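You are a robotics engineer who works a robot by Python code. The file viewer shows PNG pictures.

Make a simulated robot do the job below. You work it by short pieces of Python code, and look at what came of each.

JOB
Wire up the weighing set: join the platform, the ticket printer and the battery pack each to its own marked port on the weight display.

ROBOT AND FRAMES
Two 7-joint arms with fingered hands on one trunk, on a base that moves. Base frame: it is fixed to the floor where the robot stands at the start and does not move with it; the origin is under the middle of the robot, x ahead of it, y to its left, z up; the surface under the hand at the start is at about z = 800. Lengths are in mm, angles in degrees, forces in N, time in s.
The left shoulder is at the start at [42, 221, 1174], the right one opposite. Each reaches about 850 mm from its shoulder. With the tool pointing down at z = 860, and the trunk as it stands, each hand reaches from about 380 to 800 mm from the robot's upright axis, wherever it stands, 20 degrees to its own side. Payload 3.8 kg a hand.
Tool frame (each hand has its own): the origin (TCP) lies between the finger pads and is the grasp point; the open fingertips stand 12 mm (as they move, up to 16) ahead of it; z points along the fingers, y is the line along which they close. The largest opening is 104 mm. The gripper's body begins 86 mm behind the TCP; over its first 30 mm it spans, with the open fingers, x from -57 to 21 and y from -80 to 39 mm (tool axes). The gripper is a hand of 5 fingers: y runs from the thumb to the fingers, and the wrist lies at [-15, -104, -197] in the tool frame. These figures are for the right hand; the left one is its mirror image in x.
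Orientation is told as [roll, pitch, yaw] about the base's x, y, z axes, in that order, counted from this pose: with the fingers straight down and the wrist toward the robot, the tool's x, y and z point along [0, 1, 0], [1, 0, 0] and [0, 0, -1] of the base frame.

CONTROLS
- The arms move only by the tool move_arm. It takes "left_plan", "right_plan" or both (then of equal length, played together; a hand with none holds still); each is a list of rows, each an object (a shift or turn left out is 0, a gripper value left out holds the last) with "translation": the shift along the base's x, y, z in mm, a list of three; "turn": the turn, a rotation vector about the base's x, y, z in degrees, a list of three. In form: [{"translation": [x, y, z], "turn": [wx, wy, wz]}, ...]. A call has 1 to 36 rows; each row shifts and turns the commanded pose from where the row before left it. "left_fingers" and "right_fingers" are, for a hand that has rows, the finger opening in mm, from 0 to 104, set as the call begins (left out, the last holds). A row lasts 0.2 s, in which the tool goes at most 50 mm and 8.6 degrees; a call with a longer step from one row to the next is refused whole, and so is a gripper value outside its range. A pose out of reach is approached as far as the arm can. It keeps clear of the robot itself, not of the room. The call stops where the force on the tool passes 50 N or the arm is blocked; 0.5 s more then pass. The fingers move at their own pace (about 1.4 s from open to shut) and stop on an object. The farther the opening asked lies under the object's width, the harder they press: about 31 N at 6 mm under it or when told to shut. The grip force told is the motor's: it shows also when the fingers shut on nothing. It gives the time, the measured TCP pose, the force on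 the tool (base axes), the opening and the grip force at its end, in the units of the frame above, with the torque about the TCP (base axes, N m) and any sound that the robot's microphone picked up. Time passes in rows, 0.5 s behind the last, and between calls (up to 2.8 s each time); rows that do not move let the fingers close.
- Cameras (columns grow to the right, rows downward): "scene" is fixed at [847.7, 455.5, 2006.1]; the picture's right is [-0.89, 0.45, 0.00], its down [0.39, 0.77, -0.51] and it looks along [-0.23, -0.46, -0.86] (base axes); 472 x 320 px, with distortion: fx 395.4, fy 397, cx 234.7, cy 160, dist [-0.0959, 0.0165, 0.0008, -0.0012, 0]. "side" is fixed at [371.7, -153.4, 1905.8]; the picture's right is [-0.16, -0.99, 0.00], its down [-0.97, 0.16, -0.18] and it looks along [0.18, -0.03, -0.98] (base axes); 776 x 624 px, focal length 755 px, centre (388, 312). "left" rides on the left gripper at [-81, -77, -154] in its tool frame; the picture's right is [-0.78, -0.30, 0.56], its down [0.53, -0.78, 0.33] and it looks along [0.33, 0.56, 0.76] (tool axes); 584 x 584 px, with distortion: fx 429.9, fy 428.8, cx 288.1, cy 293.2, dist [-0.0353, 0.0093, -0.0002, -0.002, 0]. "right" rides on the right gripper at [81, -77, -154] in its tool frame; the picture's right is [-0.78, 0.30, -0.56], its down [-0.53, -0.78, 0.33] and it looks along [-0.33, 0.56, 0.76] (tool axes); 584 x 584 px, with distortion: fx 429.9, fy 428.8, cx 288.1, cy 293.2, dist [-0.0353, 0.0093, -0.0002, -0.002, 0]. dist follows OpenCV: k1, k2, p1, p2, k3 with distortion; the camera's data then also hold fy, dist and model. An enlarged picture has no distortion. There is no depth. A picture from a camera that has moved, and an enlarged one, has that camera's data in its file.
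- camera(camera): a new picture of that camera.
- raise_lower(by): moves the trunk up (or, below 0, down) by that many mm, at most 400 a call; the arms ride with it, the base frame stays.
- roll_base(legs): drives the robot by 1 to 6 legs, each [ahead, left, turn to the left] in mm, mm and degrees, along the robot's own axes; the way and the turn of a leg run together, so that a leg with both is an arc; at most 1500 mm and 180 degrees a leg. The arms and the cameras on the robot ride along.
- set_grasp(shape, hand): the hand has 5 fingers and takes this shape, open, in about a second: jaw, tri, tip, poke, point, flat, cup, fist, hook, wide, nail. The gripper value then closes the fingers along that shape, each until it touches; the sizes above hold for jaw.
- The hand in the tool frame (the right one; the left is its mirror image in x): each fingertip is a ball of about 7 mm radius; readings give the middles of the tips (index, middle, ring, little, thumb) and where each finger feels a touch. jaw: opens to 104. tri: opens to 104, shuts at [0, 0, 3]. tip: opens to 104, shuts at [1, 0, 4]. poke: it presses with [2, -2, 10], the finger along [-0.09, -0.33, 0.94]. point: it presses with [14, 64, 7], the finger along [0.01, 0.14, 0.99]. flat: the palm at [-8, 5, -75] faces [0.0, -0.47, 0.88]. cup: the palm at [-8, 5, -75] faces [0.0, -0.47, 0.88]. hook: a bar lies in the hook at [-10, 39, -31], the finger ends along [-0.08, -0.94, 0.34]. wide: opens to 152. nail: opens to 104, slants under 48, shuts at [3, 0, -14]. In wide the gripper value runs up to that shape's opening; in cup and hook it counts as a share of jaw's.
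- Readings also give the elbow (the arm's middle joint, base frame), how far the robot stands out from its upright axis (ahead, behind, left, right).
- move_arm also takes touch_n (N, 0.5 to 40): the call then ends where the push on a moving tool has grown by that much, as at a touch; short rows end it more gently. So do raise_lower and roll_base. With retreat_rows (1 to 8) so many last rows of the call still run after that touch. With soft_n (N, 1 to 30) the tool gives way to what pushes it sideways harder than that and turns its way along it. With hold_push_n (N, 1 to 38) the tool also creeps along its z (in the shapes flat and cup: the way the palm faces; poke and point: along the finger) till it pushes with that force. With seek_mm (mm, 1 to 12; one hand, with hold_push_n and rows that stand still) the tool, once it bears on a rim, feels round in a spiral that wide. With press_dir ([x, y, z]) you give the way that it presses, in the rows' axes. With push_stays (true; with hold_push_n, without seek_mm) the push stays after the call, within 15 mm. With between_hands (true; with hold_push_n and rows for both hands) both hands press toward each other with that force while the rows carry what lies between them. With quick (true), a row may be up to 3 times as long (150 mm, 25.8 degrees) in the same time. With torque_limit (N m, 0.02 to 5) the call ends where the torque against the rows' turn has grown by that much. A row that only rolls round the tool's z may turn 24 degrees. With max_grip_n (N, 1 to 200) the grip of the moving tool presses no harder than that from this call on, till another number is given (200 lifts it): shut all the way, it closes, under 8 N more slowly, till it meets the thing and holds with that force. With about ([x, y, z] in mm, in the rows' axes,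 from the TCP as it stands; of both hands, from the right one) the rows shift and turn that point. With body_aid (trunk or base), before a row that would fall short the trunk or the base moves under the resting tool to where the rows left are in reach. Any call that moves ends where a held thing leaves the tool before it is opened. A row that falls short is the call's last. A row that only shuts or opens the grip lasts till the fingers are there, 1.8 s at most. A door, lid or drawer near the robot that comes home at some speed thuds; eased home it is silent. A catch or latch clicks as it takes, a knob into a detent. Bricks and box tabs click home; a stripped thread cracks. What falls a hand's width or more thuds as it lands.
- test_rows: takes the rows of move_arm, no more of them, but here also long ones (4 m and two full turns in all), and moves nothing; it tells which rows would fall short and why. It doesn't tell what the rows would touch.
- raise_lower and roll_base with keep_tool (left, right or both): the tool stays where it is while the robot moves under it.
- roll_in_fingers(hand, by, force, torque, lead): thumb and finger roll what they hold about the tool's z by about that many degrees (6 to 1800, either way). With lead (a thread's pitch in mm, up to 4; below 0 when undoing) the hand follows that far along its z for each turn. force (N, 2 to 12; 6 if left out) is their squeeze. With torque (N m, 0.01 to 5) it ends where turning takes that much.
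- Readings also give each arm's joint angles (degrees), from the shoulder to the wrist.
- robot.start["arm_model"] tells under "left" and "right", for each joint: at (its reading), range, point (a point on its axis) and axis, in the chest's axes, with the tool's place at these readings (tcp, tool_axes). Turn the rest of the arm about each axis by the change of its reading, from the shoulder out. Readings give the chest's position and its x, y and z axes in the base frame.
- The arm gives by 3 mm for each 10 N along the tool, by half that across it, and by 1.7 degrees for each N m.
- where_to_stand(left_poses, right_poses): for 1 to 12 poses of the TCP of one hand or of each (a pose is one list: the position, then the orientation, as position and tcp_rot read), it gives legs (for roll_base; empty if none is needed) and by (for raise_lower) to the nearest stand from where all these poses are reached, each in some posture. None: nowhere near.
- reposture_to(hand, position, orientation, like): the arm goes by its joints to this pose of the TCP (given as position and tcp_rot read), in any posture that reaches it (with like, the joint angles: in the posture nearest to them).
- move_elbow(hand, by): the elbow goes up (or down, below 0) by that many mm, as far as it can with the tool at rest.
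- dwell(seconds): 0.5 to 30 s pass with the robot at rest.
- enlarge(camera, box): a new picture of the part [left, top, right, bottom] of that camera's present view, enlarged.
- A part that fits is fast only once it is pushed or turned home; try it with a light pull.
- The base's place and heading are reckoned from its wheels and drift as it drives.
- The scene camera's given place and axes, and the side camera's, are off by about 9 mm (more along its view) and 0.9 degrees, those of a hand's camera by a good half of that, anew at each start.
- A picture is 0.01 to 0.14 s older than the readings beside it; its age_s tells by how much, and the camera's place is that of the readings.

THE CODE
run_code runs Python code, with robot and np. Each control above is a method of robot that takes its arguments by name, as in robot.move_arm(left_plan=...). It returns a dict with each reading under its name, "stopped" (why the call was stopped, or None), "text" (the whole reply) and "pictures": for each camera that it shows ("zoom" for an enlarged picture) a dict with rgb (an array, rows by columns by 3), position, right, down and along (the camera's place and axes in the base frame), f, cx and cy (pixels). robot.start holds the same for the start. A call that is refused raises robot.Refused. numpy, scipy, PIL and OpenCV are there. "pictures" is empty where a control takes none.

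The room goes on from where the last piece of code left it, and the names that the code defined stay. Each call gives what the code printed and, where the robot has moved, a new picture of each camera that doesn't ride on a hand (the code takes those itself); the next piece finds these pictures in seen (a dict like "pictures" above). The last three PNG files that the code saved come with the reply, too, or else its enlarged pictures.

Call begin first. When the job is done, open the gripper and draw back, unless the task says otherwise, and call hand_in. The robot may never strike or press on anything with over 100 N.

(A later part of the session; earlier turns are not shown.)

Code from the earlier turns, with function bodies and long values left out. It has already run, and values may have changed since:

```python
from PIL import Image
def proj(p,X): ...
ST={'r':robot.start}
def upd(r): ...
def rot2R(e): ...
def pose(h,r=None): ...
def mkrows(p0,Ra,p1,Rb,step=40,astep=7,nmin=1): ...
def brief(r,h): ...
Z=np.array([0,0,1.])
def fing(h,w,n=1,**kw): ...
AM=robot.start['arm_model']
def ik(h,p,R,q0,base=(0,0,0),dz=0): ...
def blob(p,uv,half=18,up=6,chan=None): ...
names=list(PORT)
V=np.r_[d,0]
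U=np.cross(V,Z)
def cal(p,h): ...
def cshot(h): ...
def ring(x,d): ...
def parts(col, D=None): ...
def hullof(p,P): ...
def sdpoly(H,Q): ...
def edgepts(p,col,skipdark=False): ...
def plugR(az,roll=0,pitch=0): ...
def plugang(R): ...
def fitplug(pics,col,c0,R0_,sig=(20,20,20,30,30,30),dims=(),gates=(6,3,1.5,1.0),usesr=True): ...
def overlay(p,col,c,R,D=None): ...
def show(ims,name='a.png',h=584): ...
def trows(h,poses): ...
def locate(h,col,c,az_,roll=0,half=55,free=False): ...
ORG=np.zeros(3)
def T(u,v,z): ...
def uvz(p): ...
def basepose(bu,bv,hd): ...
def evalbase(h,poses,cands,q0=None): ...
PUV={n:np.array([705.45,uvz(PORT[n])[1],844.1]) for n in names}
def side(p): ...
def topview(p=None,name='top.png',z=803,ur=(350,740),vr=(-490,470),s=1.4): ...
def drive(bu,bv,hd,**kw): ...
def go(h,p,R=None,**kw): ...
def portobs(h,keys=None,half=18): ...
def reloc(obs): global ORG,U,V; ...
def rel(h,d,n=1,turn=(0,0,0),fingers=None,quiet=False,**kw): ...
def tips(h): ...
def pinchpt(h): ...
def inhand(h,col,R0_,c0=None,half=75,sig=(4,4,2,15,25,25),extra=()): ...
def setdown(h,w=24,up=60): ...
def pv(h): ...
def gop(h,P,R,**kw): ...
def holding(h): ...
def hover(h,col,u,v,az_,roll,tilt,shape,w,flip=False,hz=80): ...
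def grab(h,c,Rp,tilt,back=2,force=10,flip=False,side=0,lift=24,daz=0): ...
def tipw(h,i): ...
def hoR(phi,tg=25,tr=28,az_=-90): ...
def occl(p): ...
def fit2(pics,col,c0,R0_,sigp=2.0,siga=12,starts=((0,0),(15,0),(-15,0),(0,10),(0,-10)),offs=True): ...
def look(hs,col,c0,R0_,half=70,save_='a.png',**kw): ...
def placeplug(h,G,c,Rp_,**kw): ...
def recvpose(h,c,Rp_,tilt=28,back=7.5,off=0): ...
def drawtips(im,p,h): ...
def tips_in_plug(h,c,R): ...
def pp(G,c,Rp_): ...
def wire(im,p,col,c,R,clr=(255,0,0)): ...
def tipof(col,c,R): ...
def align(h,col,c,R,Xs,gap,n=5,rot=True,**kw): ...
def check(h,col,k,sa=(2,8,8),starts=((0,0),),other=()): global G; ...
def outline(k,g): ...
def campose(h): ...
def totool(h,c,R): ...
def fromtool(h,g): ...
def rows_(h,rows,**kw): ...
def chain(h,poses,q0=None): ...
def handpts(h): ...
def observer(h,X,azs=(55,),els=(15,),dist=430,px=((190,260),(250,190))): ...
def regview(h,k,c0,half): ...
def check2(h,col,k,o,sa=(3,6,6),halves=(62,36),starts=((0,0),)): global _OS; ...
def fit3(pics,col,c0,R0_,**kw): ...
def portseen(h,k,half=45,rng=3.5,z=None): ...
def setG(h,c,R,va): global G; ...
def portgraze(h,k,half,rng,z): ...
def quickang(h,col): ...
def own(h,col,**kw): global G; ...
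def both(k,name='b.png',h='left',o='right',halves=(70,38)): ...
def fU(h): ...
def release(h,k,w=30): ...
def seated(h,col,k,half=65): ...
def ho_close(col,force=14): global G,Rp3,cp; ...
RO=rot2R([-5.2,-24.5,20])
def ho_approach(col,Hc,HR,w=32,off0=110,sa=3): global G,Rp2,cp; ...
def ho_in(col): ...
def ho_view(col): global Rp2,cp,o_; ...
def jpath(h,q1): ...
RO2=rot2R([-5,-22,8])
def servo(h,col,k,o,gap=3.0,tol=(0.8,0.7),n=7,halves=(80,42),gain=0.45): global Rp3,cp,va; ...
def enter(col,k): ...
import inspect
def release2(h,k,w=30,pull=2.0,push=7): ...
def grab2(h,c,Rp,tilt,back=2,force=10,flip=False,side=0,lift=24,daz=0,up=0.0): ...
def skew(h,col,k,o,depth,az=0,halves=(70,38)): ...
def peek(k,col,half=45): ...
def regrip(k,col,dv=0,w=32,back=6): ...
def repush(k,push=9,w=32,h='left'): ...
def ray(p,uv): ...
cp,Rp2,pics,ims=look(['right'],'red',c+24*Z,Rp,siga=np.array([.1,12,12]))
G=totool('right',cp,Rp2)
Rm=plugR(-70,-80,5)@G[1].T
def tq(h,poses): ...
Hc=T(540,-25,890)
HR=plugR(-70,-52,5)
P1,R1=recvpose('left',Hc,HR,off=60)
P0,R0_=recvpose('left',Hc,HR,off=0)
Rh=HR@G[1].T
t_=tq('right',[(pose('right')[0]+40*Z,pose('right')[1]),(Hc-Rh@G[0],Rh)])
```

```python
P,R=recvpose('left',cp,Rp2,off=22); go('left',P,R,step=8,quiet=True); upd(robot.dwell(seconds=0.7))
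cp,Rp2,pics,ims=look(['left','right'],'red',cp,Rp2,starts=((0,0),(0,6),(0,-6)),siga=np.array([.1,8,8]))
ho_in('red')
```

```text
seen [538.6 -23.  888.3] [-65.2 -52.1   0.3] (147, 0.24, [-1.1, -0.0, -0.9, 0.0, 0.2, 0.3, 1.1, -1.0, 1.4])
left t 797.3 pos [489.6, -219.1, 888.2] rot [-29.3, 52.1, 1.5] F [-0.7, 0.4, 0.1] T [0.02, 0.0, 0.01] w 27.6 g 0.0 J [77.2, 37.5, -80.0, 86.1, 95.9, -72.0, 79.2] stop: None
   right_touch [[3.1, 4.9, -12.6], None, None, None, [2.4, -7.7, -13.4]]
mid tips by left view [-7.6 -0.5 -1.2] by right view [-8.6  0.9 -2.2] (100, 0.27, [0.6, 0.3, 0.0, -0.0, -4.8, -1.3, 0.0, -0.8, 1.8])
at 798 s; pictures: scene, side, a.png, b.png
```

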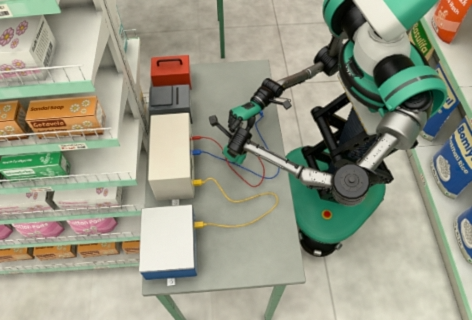

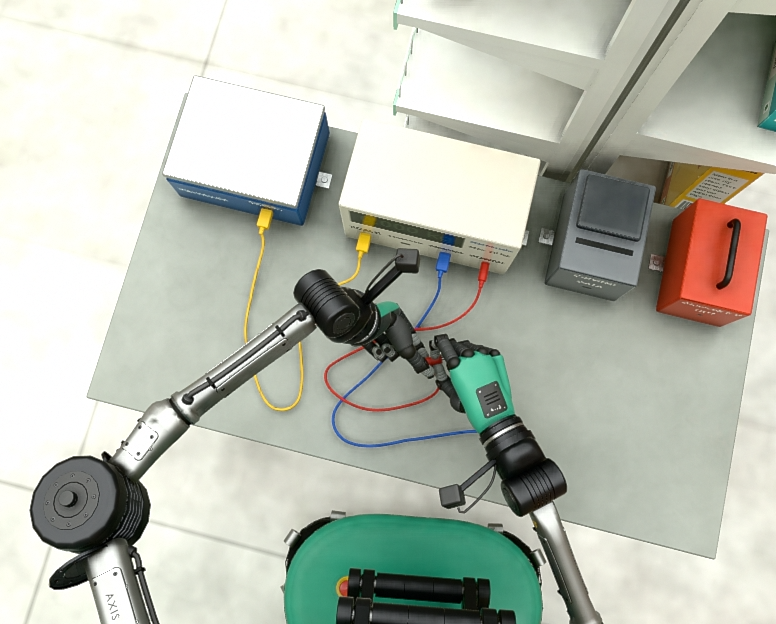

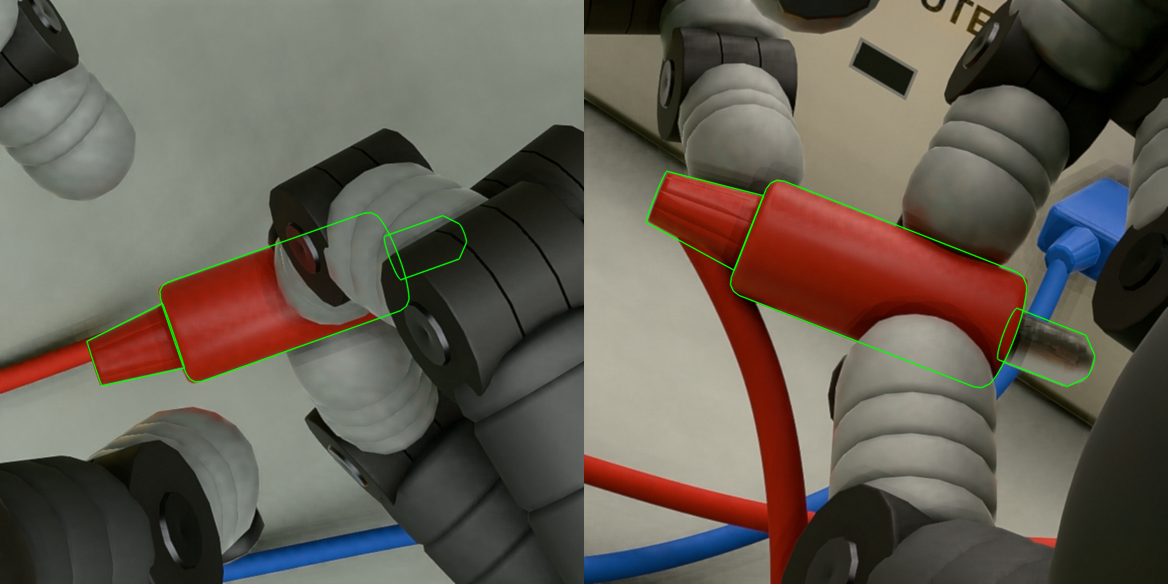

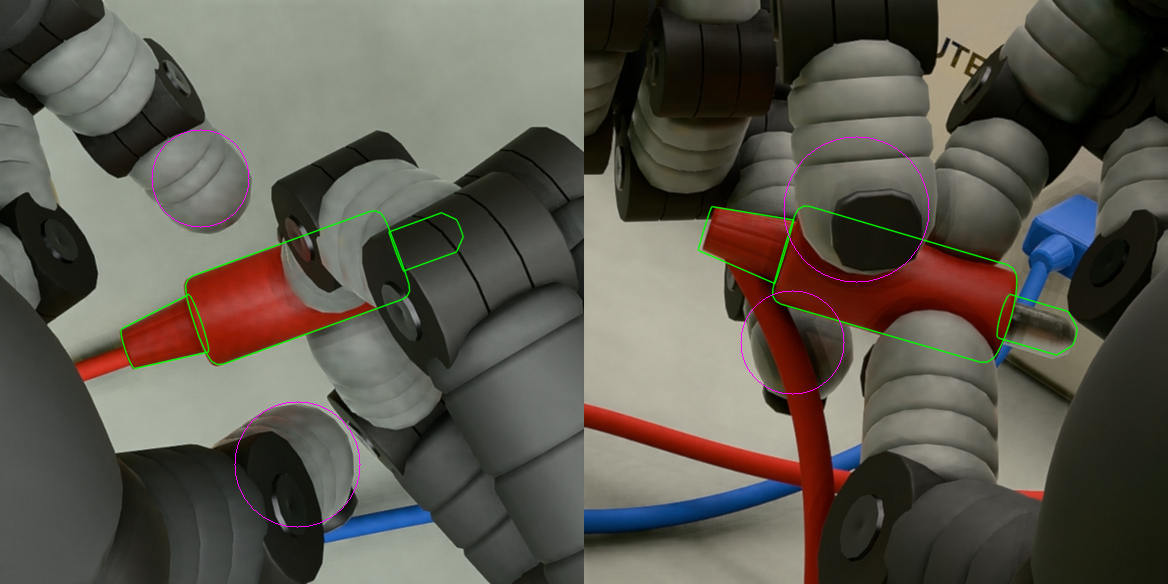

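```python
rel('left',Rp2@np.array([0.5,0,1.3]),n=3,quiet=True); upd(robot.dwell(seconds=0.7)); ho_view('red')
if abs(o_[2])<1.8:
    ho_close('red')
```

```text
mid tips by left view [-6.9 -0.7  0.4] by right view [-8.1  1.  -0.6] (99, 0.26, [-0.2, 0.8, 0.2, 0.0, 0.3, 0.2, -0.2, -1.1, 2.0])
left t 802.3 pos [491.3, -221.5, 889.2] rot [-29.3, 52.0, 1.6] F [-0.1, -0.2, 0.0] T [0.0, -0.02, 0.02] w 8.9 g 14.4 J [77.3, 37.3, -79.9, 85.7, 96.0, -72.2, 79.1] stop: None
   left_touch [[-1.9, 5.1, 2.8], None, None, None, [-0.4, -7.1, 2.3]]
   right_touch [[2.8, 4.7, -12.8], None, None, None, [2.1, -7.7, -13.7]]
left t 807.0 pos [491.4, -221.4, 889.4] rot [-29.4, 52.0, 1.5] F [-0.5, 0.5, -0.3] T [-0.01, 0.01, -0.03] w 8.9 g 14.0 J [77.3, 37.3, -79.9, 85.7, 96.0, -72.2, 79.0] stop: None
   left_touch [[-1.9, 4.8, 2.7], None, None, None, [0.3, -6.9, 1.9]]
seen [538.7 -22.4 888.2] [-66.8 -55.1   1.2] (128, 0.21, [-0.8, -0.9, 0.1, -3.1, 5.3, -0.4, 0.4, -0.9, 1.0])
left tips in plug frame [-4.4  9.2  0.2] [ -5.3 -11.5   0.2] mid [-4.8 -1.1  0.2]
[-5.5 -0.6  6.5]
at 807 s; pictures: scene, side, b.png, a.png
```

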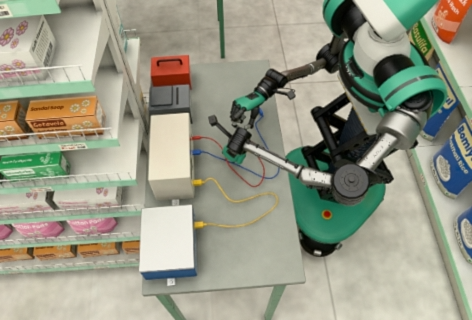

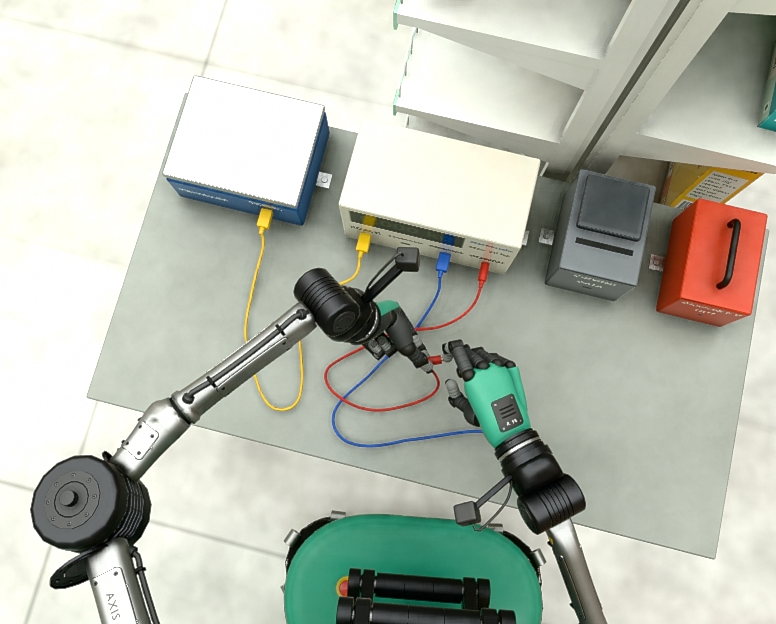

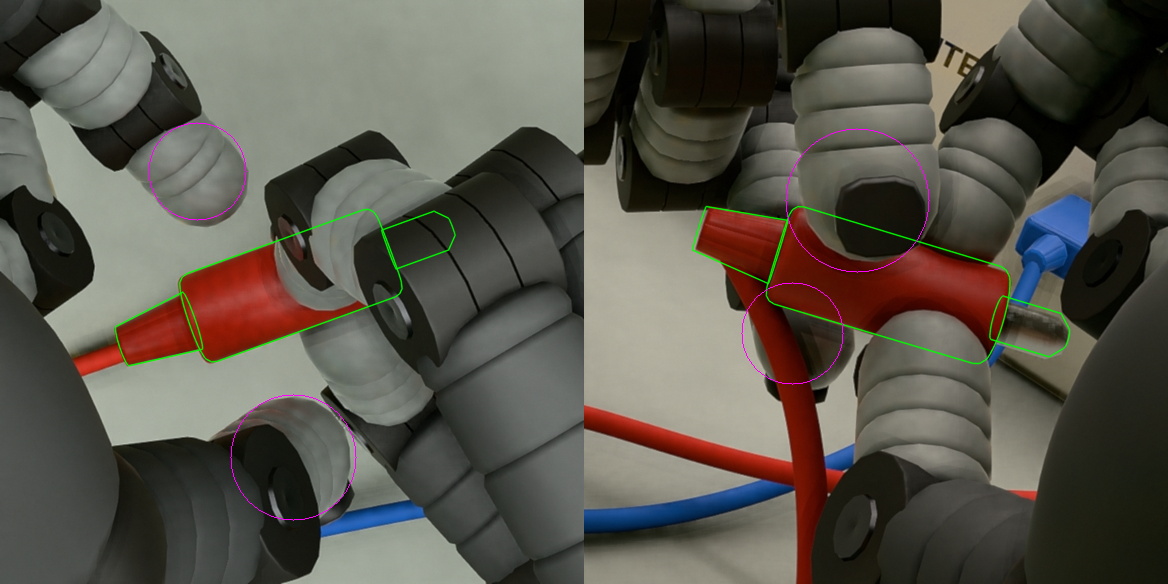

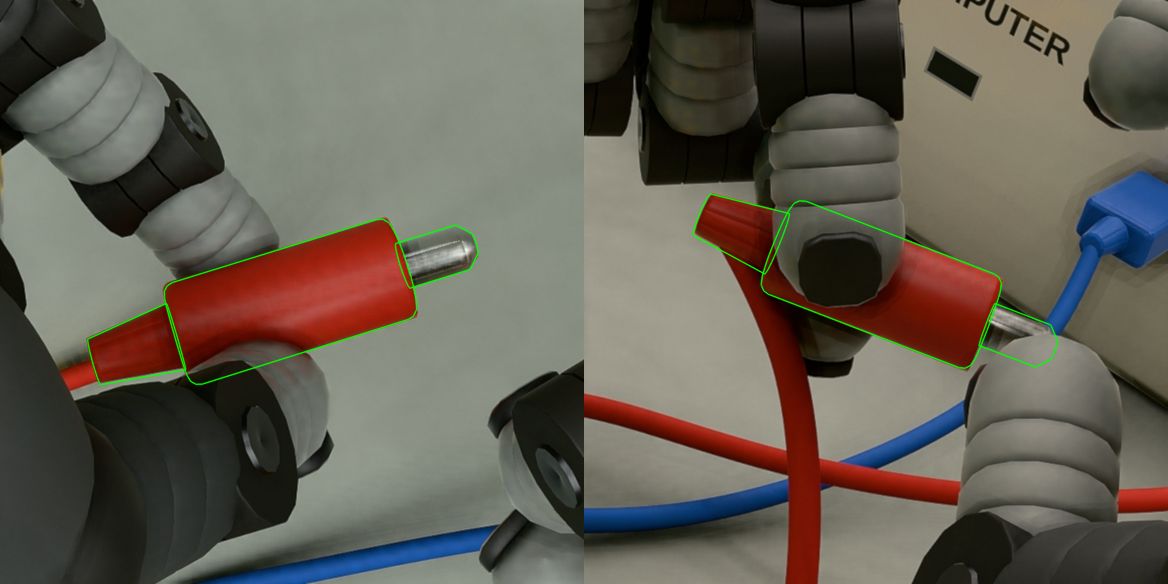

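```python
r=rel('right',-100*V+20*Z,n=5)
print(tq('right',[(T(565,-350,945),RO2)]))
r=placeplug('left',G,T(550,-15,885),plugR(-65,0,0),step=10,astep=4); print(holding('left'))
```

```text
right t 808.6 pos [439.9, -337.4, 926.4] rot [21.6, -38.0, 1.3] F [-0.9, 0.1, -0.3] T [0.01, -0.02, 0.01] w 27.0 g 0.0 J [-6.2, 35.0, -11.6, 131.9, -148.4, 29.3, -162.5] stop: None
   left_touch [[-1.6, 4.6, 2.2], None, None, None, [0.3, -6.5, 1.6]]
every row is in reach
left t 811.9 pos [500.9, -217.1, 887.8] rot [-29.3, -3.2, 3.8] F [0.8, 0.1, 0.0] T [-0.02, -0.04, 0.04] w 8.8 g 14.0 J [75.4, 47.1, -91.3, 121.1, 22.1, -63.8, 115.5] stop: None
   left_touch [[-2.1, 5.5, 4.3], None, None, None, [0.1, -7.6, 2.2]]
True
at 812 s; pictures: scene, side
```

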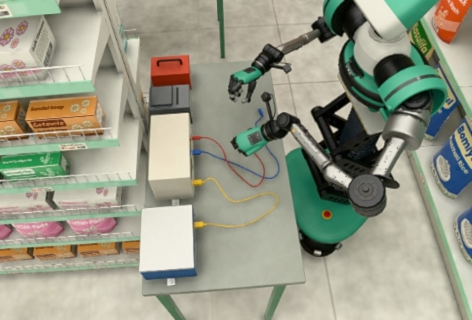

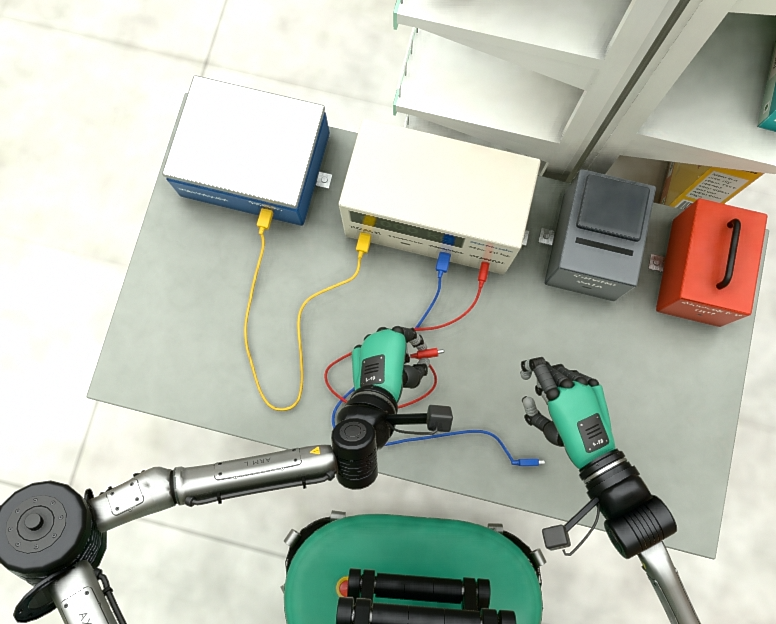

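```python
go('right',T(555,-340,950),RO2)
upd(robot.set_grasp(shape='tip',hand='right')); fing('right',26)
r=drive(68,-300,10,touch_n=8); brief(r,'left'); print(holding('left'))
```

```text
right t 813.4 pos [382.3, -528.6, 951.5] rot [-4.9, -22.3, 7.9] F [-0.3, 0.3, -0.2] T [-0.01, 0.02, 0.0] w 27.0 g 0.0 J [-34.1, 64.6, 31.1, 135.6, -130.4, 38.1, -163.7] stop: None
   left_touch [[-1.9, 4.7, 3.1], None, None, None, [-0.4, -6.7, 1.8]]
want -52 -303 -12.6 got [-50.0, -299.7, -12.7] None
left t 820.6 pos [440.0, -373.0, 888.7] rot [-29.4, -3.2, 4.5] F [0.6, -0.1, -0.6] T [-0.04, 0.03, 0.0] w 8.9 g 14.4 J [75.4, 47.1, -91.3, 121.1, 22.2, -63.8, 115.5] stop: None
   left_touch [[-2.3, 5.7, 2.9], None, None, None, [-1.5, -7.5, 1.9]]
True
at 821 s; pictures: scene, side
```

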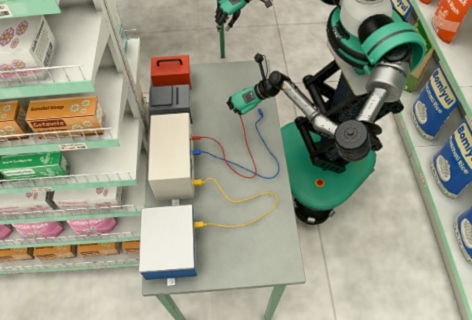

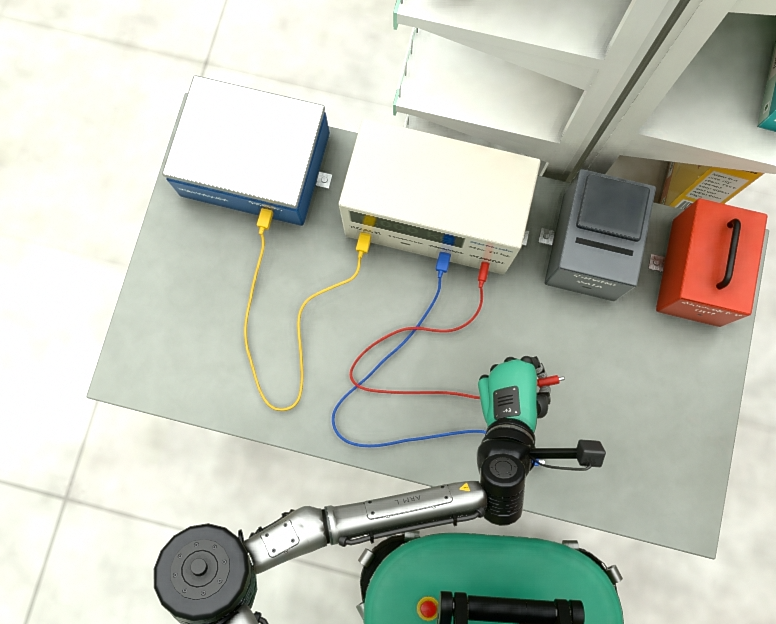

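```python
print('elbow',uvz(np.array(ST['r']['right_elbow'])))
r=drive(68,-490,10,touch_n=8); brief(r,'left'); print(holding('left'))
upd(robot.dwell(seconds=1))
o=portobs('left',keys=['DATA','OUT'])+portobs('right',keys=['DATA','OUT','COMP'] if 'COMP' in PUV else ['DATA','OUT'])
print(names,[(x[1],x[2]) for x in o])
show([cshot('left')['rgb'],cshot('right')['rgb']],'b.png')
```

```text
elbow [ 144.6 -784.9 1072.7]
want -125 -478 -12.6 got [-128.9, -474.5, -12.4] None
left t 825.0 pos [368.2, -545.8, 888.5] rot [-29.4, -3.3, 4.5] F [0.3, -0.6, -0.8] T [-0.01, 0.0, -0.02] w 8.9 g 14.1 J [75.4, 47.1, -91.3, 121.1, 22.2, -63.8, 115.5] stop: None
   left_touch [[-2.6, 4.7, 3.6], None, None, None, [-1.5, -6.6, 1.1]]
True
['SIGNAL', 'SCALE', 'COMP', 'PRINTER', 'POWER', 'DATA', 'OUT'] [('OUT', array([356.2, 214.9], dtype=float32)), ('OUT', array([69.4, 86.9], dtype=float32))]
at 826 s; pictures: scene, side, b.png
```

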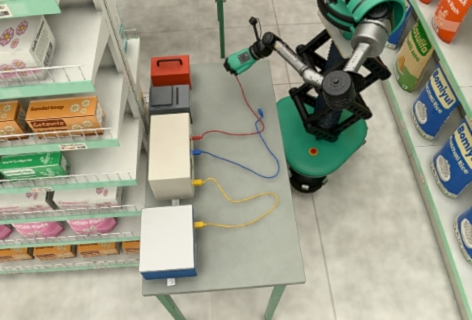

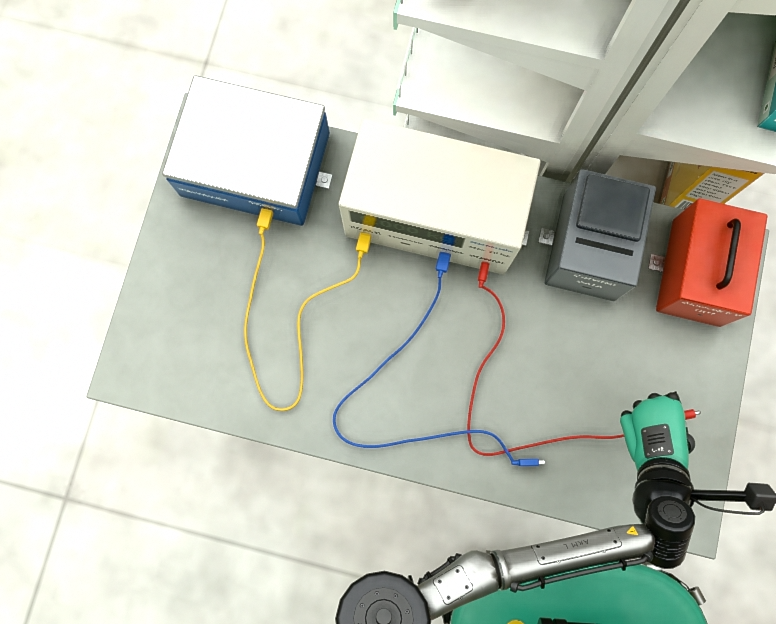

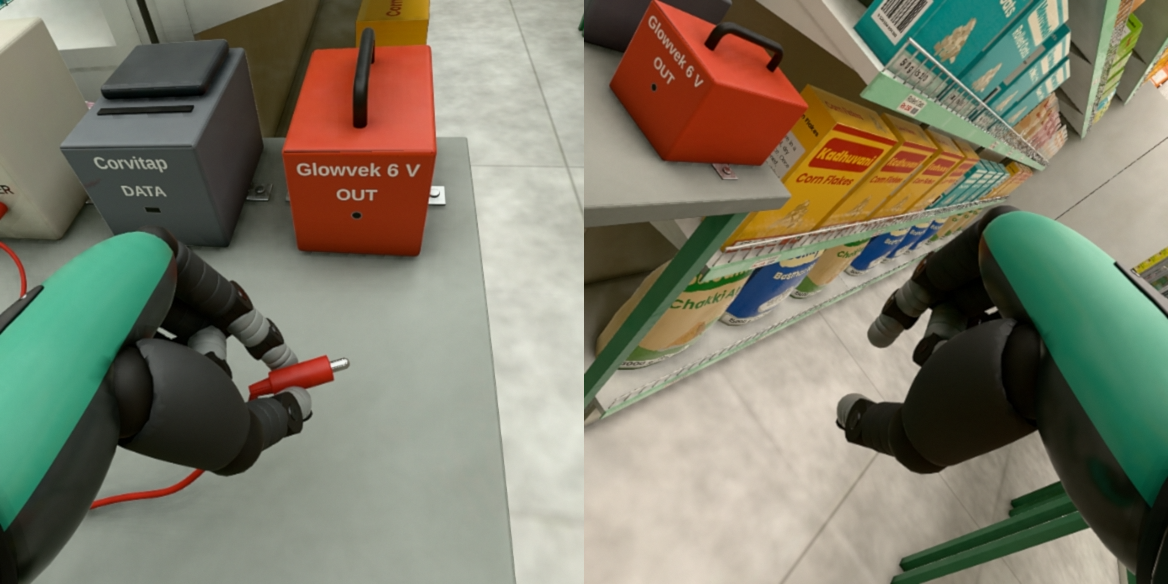

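```python
p=o[0][0]; uv=proj(p,T(*PUV['DATA'])); c_,im=blob(p,uv,18); print(uv,c_,[proj(x[0],T(*PUV[x[1]])) for x in o])
o2=o+[(p,'DATA',c_,im)]
ORG_old,U_old,V_old=ORG.copy(),U.copy(),V.copy()
reloc(o2)
print([proj(x[0],T(*PUV[x[1]]))-x[2] for x in o2])
z=robot.enlarge(camera='side',box=[440,390,580,500])['pictures']['zoom']; Image.fromarray(z['rgb']).save('a.png')
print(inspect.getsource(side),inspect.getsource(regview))
```

```text
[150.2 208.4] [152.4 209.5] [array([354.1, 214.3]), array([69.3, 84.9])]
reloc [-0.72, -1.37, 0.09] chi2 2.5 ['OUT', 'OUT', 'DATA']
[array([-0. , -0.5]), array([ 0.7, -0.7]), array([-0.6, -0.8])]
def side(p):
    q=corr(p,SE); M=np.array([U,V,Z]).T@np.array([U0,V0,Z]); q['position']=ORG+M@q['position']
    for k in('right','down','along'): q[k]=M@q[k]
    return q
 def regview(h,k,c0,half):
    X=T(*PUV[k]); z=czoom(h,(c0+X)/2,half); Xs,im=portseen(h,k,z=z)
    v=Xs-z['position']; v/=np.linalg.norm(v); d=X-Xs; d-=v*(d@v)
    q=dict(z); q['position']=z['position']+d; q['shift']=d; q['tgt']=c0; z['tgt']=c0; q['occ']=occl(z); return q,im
at 826 s; pictures: a.png
```

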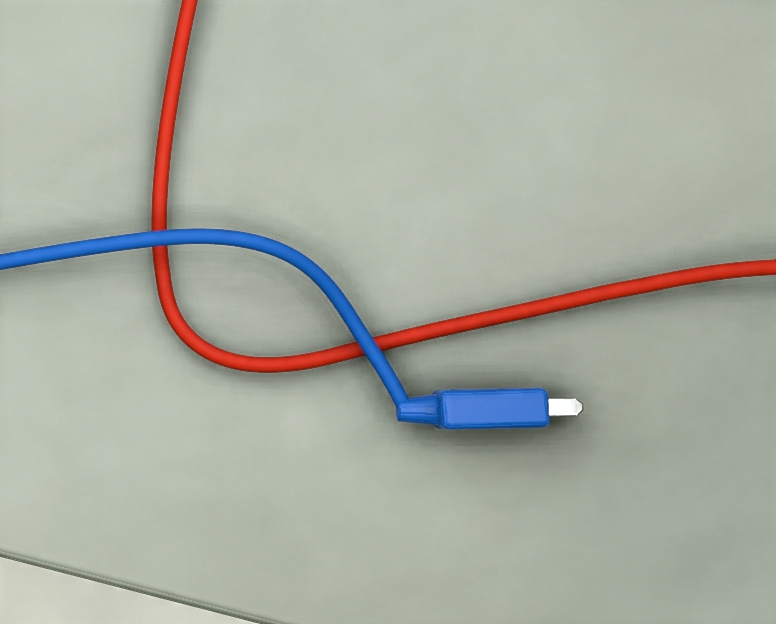

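```python
vO=PUV['OUT'][1]
own('left','red',save_=None)
seq=[(580,vO,870,-50),(620,vO,855,-25),(650,vO,846,0)]
def hp(c,Rp_): 
    Rh=Rp_@G[1].T; return (c-Rh@G[0],Rh)
print(tq('left',[hp(T(u,v,z_),plugR(az,0,0)) for u,v,z_,az in seq]+[hp(T(692,vO,844),plugR(0,0,0))]))
for u,v,z_,az in seq:
    r=placeplug('left',G,T(u,v,z_),plugR(az,0,0),step=10,astep=3,quiet=True); print(np.round(r['left_contact_force'],1),holding('left'),r['left_grasp_force'])
brief(ST['r'],'left')
own('left','red')
print(uvz(pose('right')[0]),tq('right',[(T(565,vO-335,945),RO)]),tq('right',[(T(565,vO-335,945),RO2)]))
```

```text
seen [ 552.1 -368.8  886.1] [-64.4  -0.3  -0.6] (86, 0.19, [0.2, 0.3, -0.3, -0.4, 0.5, -0.0])
every row is in reach
[ 0.  -0.3  0.4] True 14.5
[-0.2  0.3 -0.2] True 14.0
[0.5 0.9 0.6] True 14.1
left t 832.0 pos [445.4, -599.7, 849.8] rot [-29.5, -3.7, 69.2] F [0.5, 0.9, 0.6] T [-0.02, -0.02, -0.02] w 8.9 g 14.1 J [68.4, -0.5, -81.7, 66.8, 15.8, -106.8, 151.2] stop: None
   left_touch [[-2.3, 4.8, 3.3], None, None, None, [-0.7, -7.2, 2.3]]
seen [ 649.  -382.2  847.5] [-1.   0.5  1.6] (82, 0.1, [0.1, 0.0, -0.0, 0.3, -1.7, -1.1])
[ 561.4 -694.8  949.6] right hand would fall short: row 2 (row 2: joint 1, 7 at its end (1 is at the shoulder); short by 10.0 mm and 5.0 degrees; another posture of the arm  every row is in reach
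at 832 s; pictures: scene, side, a.png
```

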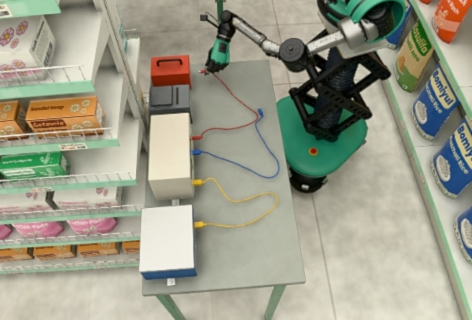

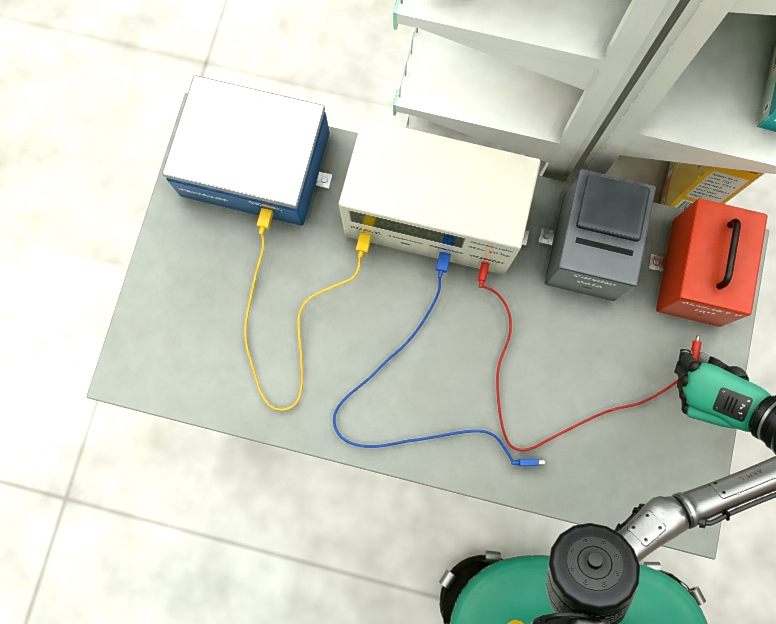

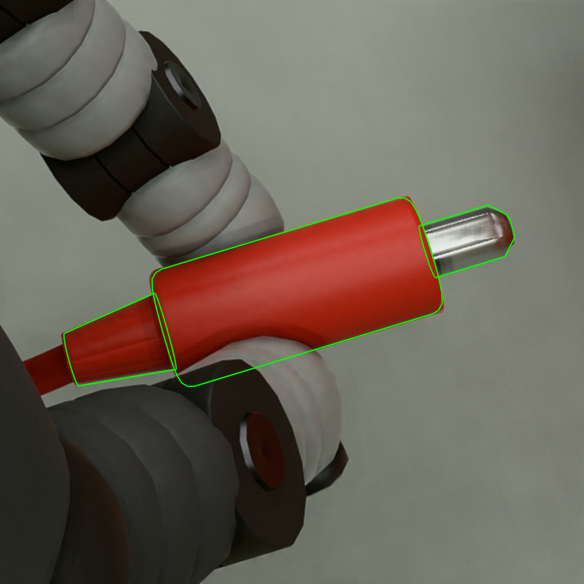

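```python
go('right',T(560,vO-330,945),RO2,quiet=True)
placeplug('left',G,T(660,vO,844),plugR(0,0,0),step=5,astep=2,quiet=True); upd(robot.dwell(seconds=1))
own('left','red',save_=None)
cp,Rp3,va,vb=check2('left','red','OUT','right',halves=(80,42),sa=(.1,6,6),starts=((0,0),(0,8),(0,-8)))
```

```text
seen [ 657.6 -382.1  842.4] [-0.4  0.4  0.9] (80, 0.1, [0.0, 0.0, -0.0, 0.1, -0.7, -0.5])
port OUT seen at [ 702.1 -381.8  844.1] score 2.35
port OUT seen at [ 705.6 -382.2  843.5] score 1.14
plug [-1.9  0.4  3.1] ([49, 28], [0.17, 0.36], [1.4, 0.3, -0.6, 0.0, -2.2, -1.5]) tip - port [-20.2  -1.1  -0.3]
at 835 s; pictures: scene, side, a.png
```

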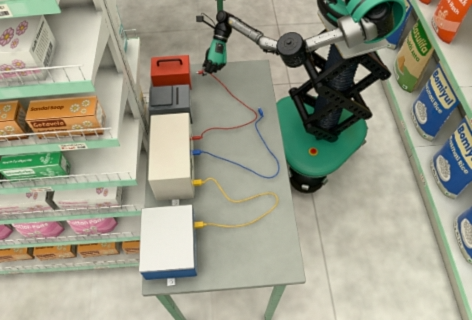

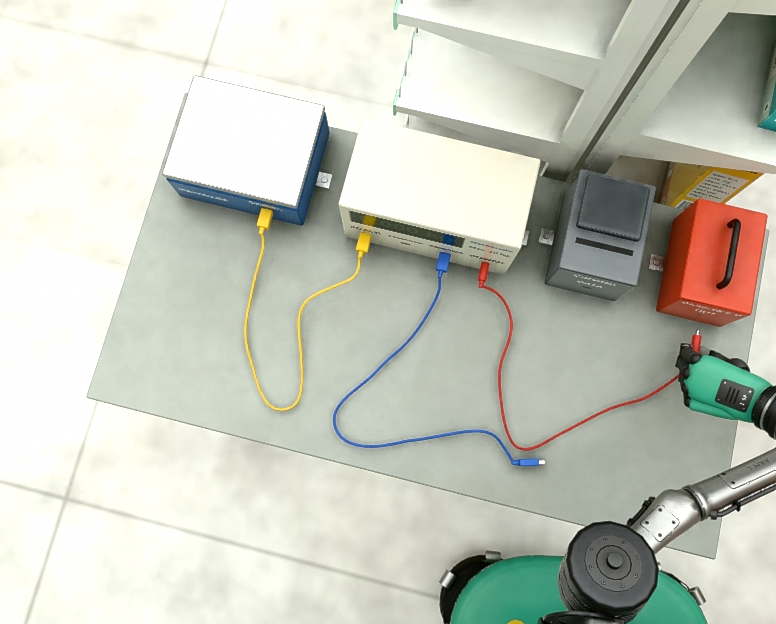

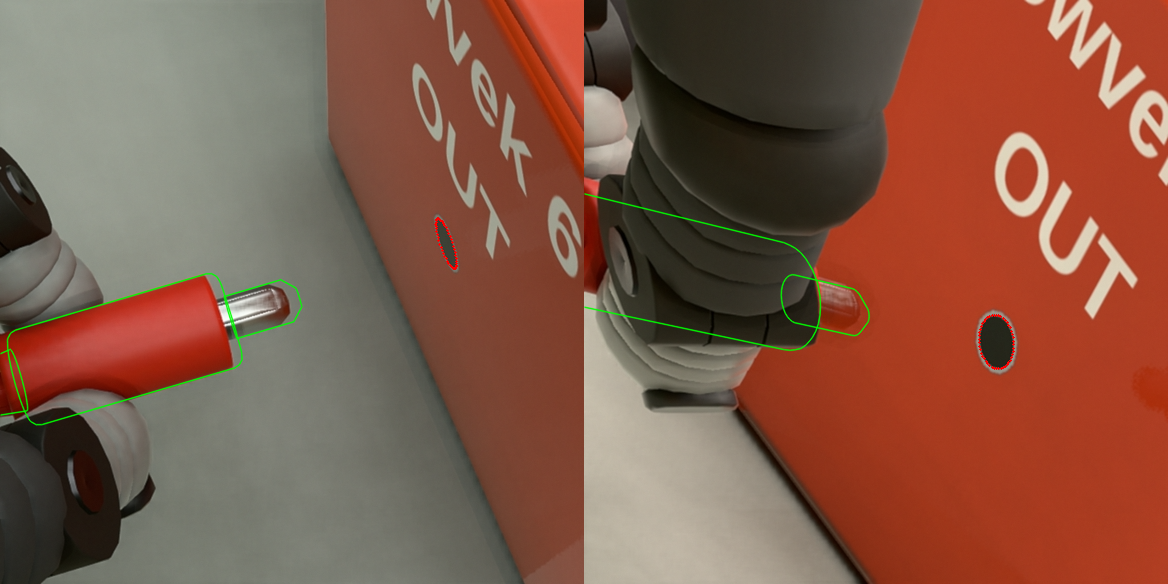

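```python
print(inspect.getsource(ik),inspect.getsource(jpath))
camT=np.array([81,-77,-154.]); alongT=np.array([-0.33,0.56,0.76]); rightT=np.array([-0.78,0.30,-0.56]); downT=np.array([-0.53,-0.78,0.33])
def obsinfo(P,R,X):
    C=P+R@camT; d=X-C; uv=288+430*np.array([d@(R@rightT),d@(R@downT)])/(d@(R@alongT)); dd=d/np.linalg.norm(d)
    return 'cam',uvz(C).round(),'px',uv.round(),'dir',np.round([dd@U,dd@V,dd[2]],2).tolist(),'wrist',uvz(P+R@np.array([-15,-104,-197])).round()
X=T(*PUV['OUT'])
print(obsinfo(*pose('right'),X), ST['r']['right_joint angles'])
for (u,v,z_,rot) in [(620,-720,880,[-5,-30,20]),(640,-740,860,[-5,-35,20]),(620,-740,850,[-5,-38,15]),(640,-760,880,[-5,-32,25]),(640,-760,880,[5,-32,20])]:
    P,R=T(u,v,z_),rot2R(rot); print((u,v,z_,rot),obsinfo(P,R,X),'\n   ',tq('right',[(P,R)]))
```

```text
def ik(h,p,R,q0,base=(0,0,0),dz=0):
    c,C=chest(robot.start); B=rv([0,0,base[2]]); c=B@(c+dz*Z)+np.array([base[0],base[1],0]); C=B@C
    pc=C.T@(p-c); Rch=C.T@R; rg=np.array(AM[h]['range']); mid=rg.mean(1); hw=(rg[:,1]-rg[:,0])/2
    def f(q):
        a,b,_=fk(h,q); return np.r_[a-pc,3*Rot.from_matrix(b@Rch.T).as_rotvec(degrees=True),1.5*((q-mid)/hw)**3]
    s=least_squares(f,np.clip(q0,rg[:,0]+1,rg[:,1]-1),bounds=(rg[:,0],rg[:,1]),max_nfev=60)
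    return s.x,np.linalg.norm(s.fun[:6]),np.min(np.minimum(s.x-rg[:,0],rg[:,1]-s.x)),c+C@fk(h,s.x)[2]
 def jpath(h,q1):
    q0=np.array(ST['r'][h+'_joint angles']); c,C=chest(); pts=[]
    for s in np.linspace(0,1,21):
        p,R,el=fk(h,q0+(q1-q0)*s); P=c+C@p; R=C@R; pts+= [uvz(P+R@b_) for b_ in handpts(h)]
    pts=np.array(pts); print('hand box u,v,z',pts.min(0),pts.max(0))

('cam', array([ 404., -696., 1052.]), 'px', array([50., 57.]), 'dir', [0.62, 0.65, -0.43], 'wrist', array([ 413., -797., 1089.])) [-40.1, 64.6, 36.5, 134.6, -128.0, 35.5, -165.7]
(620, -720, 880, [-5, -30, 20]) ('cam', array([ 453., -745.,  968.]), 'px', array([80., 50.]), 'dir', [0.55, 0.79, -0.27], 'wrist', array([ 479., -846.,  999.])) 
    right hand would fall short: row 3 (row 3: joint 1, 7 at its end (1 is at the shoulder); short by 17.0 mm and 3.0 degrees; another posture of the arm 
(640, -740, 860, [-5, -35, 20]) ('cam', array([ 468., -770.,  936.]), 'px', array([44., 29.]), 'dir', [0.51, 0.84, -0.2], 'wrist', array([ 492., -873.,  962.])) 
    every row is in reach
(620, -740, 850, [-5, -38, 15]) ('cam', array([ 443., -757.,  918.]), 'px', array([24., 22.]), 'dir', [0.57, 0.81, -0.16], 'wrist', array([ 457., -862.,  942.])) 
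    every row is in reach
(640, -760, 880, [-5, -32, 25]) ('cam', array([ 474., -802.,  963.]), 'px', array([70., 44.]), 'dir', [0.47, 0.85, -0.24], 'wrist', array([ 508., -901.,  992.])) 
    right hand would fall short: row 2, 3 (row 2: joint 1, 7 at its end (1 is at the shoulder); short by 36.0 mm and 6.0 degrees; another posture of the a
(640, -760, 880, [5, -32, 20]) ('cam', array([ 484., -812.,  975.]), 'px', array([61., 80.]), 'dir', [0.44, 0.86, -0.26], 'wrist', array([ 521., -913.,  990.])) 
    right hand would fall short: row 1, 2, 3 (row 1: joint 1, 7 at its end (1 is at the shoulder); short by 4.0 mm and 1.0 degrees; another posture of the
at 835 s; pictures: scene, side
```

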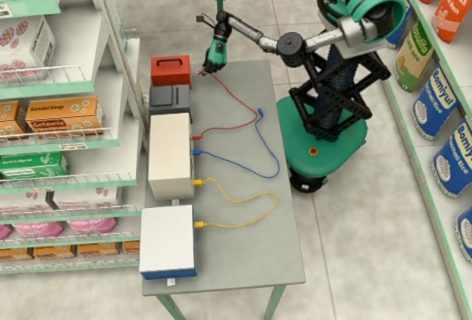

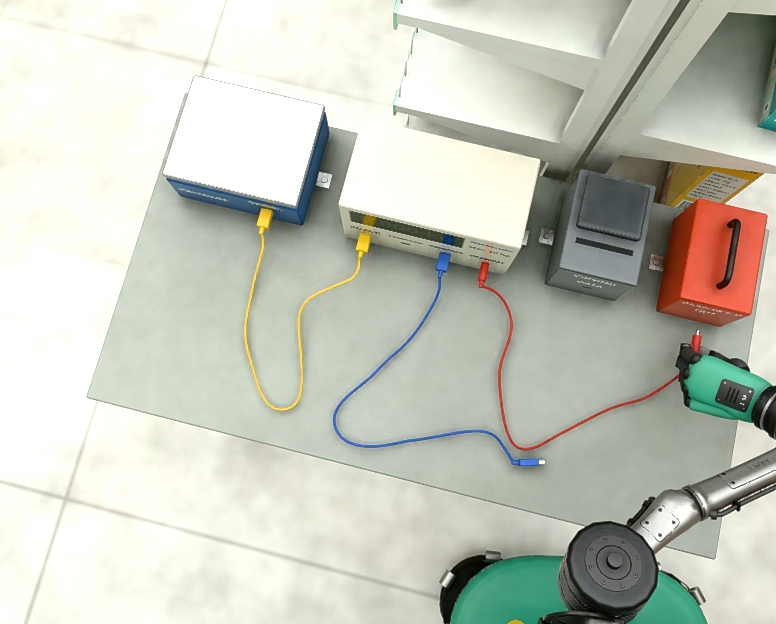

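```python
x,y,hd=ST['r']['robot x, y, heading']; q0=np.array(ST['r']['right_joint angles']); res=[]
import itertools
for u,v,z_,r0,p0_,yw in itertools.product((620,650),(-680,-710),(820,860),(-5,8),(-28,-36),(14,22)):
    P,R=T(u,v,z_),rot2R([r0,p0_,yw]); inf=obsinfo(P,R,X)
    if inf[3].min()<62: continue
    q,e,m,el=ik('right',P,R,q0,(x,y,hd)); res.append((inf[5][0],(u,v,z_,r0,p0_,yw),inf[1].tolist(),inf[3].tolist(),inf[5],round(e,1),round(m)))
for r_ in sorted(res)[:14]:
    u,v,z_,r0,p0_,yw=r_[1]; print(r_[1:],tq('right',[(T(u,v,z_),rot2R([r0,p0_,yw]))])[:70])
```

```text
((650, -710, 860, 8, -28, 22), [505.0, -770.0, 968.0], [110.0, 83.0], [0.44, 0.85, -0.27], np.float64(0.0), 14) right hand would fall short: row 2, 3, 4 (row 2: joint 1, 7 at its end
((650, -710, 860, 8, -36, 22), [496.0, -779.0, 947.0], [94.0, 121.0], [0.45, 0.86, -0.22], np.float64(0.0), 8) right hand would fall short: row 2, 3, 4 (row 2: joint 1, 7 at its end
((650, -710, 820, 8, -36, 22), [496.0, -779.0, 907.0], [111.0, 81.0], [0.46, 0.88, -0.14], np.float64(0.0), 15) right hand would fall short: row 2, 3, 4 (row 2: joint 1, 7 at its end
((650, -680, 860, 8, -28, 22), [505.0, -740.0, 968.0], [123.0, 100.0], [0.47, 0.84, -0.29], np.float64(0.0), 12) right hand would fall short: row 2, 3, 4 (row 2: joint 1, 7 at its end
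((650, -680, 860, 8, -36, 22), [496.0, -749.0, 947.0], [107.0, 136.0], [0.48, 0.84, -0.24], np.float64(0.0), 7) right hand would fall short: row 2, 3, 4 (row 2: joint 1, 7 at its end
((620, -710, 860, 8, -28, 22), [475.0, -770.0, 968.0], [140.0, 94.0], [0.49, 0.83, -0.27], np.float64(0.0), 20) right hand would fall short: row 2, 3, 4 (row 2: joint 1, 7 at its end
((650, -680, 820, 8, -36, 22), [496.0, -749.0, 907.0], [126.0, 94.0], [0.49, 0.86, -0.15], np.float64(0.2), 0) every row is in reach
((620, -710, 860, 8, -36, 22), [466.0, -779.0, 947.0], [123.0, 133.0], [0.5, 0.84, -0.22], np.float64(0.0), 14) right hand would fall short: row 2, 3, 4 (row 2: joint 1, 7 at its end
((650, -680, 860, 8, -28, 14), [499.0, -719.0, 968.0], [71.0, 80.0], [0.5, 0.81, -0.3], np.float64(0.0), 14) every row is in reach
((620, -710, 820, 8, -36, 22), [466.0, -779.0, 907.0], [140.0, 95.0], [0.51, 0.85, -0.13], np.float64(0.0), 14) right hand would fall short: row 2, 3, 4 (row 2: joint 1, 7 at its end
((620, -710, 860, 8, -28, 14), [469.0, -749.0, 968.0], [88.0, 72.0], [0.52, 0.81, -0.27], np.float64(0.0), 22) right hand would fall short: row 2, 3 (row 2: joint 1, 7 at its end (1
((620, -680, 860, 8, -28, 22), [475.0, -740.0, 968.0], [154.0, 110.0], [0.52, 0.81, -0.28], np.float64(0.0), 17) right hand would fall short: row 2, 3, 4 (row 2: joint 1, 7 at its end
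((620, -680, 820, 8, -28, 22), [475.0, -740.0, 928.0], [172.0, 69.0], [0.53, 0.83, -0.19], np.float64(0.0), 6) right hand would fall short: row 3, 4 (row 3: joint 1, 7 at its end (1
((620, -680, 860, 8, -36, 22), [466.0, -749.0, 947.0], [136.0, 147.0], [0.53, 0.82, -0.23], np.float64(0.0), 12) right hand would fall short: row 2, 3, 4 (row 2: joint 1, 7 at its end
at 835 s; pictures: scene, side
```

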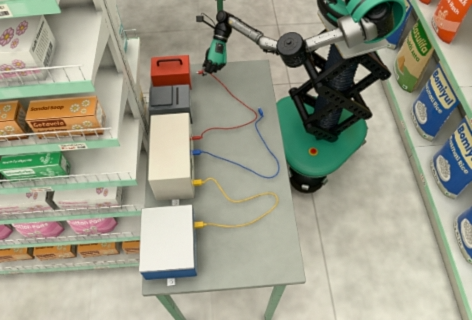

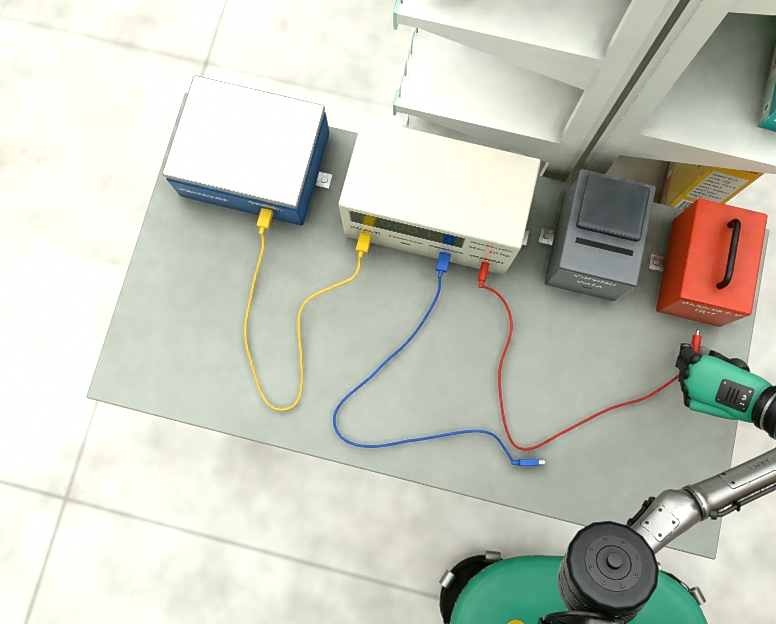

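```python
go('right',T(650,-680,860),rot2R([8,-28,14]),step=20,touch_n=8); upd(robot.dwell(seconds=1))
own('left','red',save_=None)
cp,Rp3,va,vb=check2('left','red','OUT','right',halves=(80,42),sa=(.1,6,6),starts=((0,0),(0,8),(0,-8)))
show([cshot('right')['rgb']],'b.png')
```

```text
right t 840.3 pos [335.9, -880.8, 861.2] rot [7.5, -27.7, 14.0] F [1.0, 0.2, -0.1] T [-0.01, -0.02, -0.01] w 26.2 g 0.0 J [-62.4, 106.9, 32.1, 100.8, -120.5, -14.6, -147.1] stop: None
   left_touch [[-2.0, 4.6, 2.3], None, None, None, [-1.0, -7.2, 2.0]]
seen [ 656.9 -382.6  842.4] [-4.7  0.4 -0.4] (81, 0.15, [-0.8, -0.5, 0.0, -0.1, 1.3, -4.3])
port OUT seen at [ 702.1 -381.8  844.1] score 2.28
port OUT seen at [ 705.  -381.4  844. ] score 1.02
plug [-4.9  0.4 -0.8] ([54, 47], [0.19, 0.21], [0.2, -0.8, 1.7, 0.0, 0.4, -0.2]) tip - port [-22.3  -4.    0.4]
at 841 s; pictures: scene, side, a.png, b.png
```

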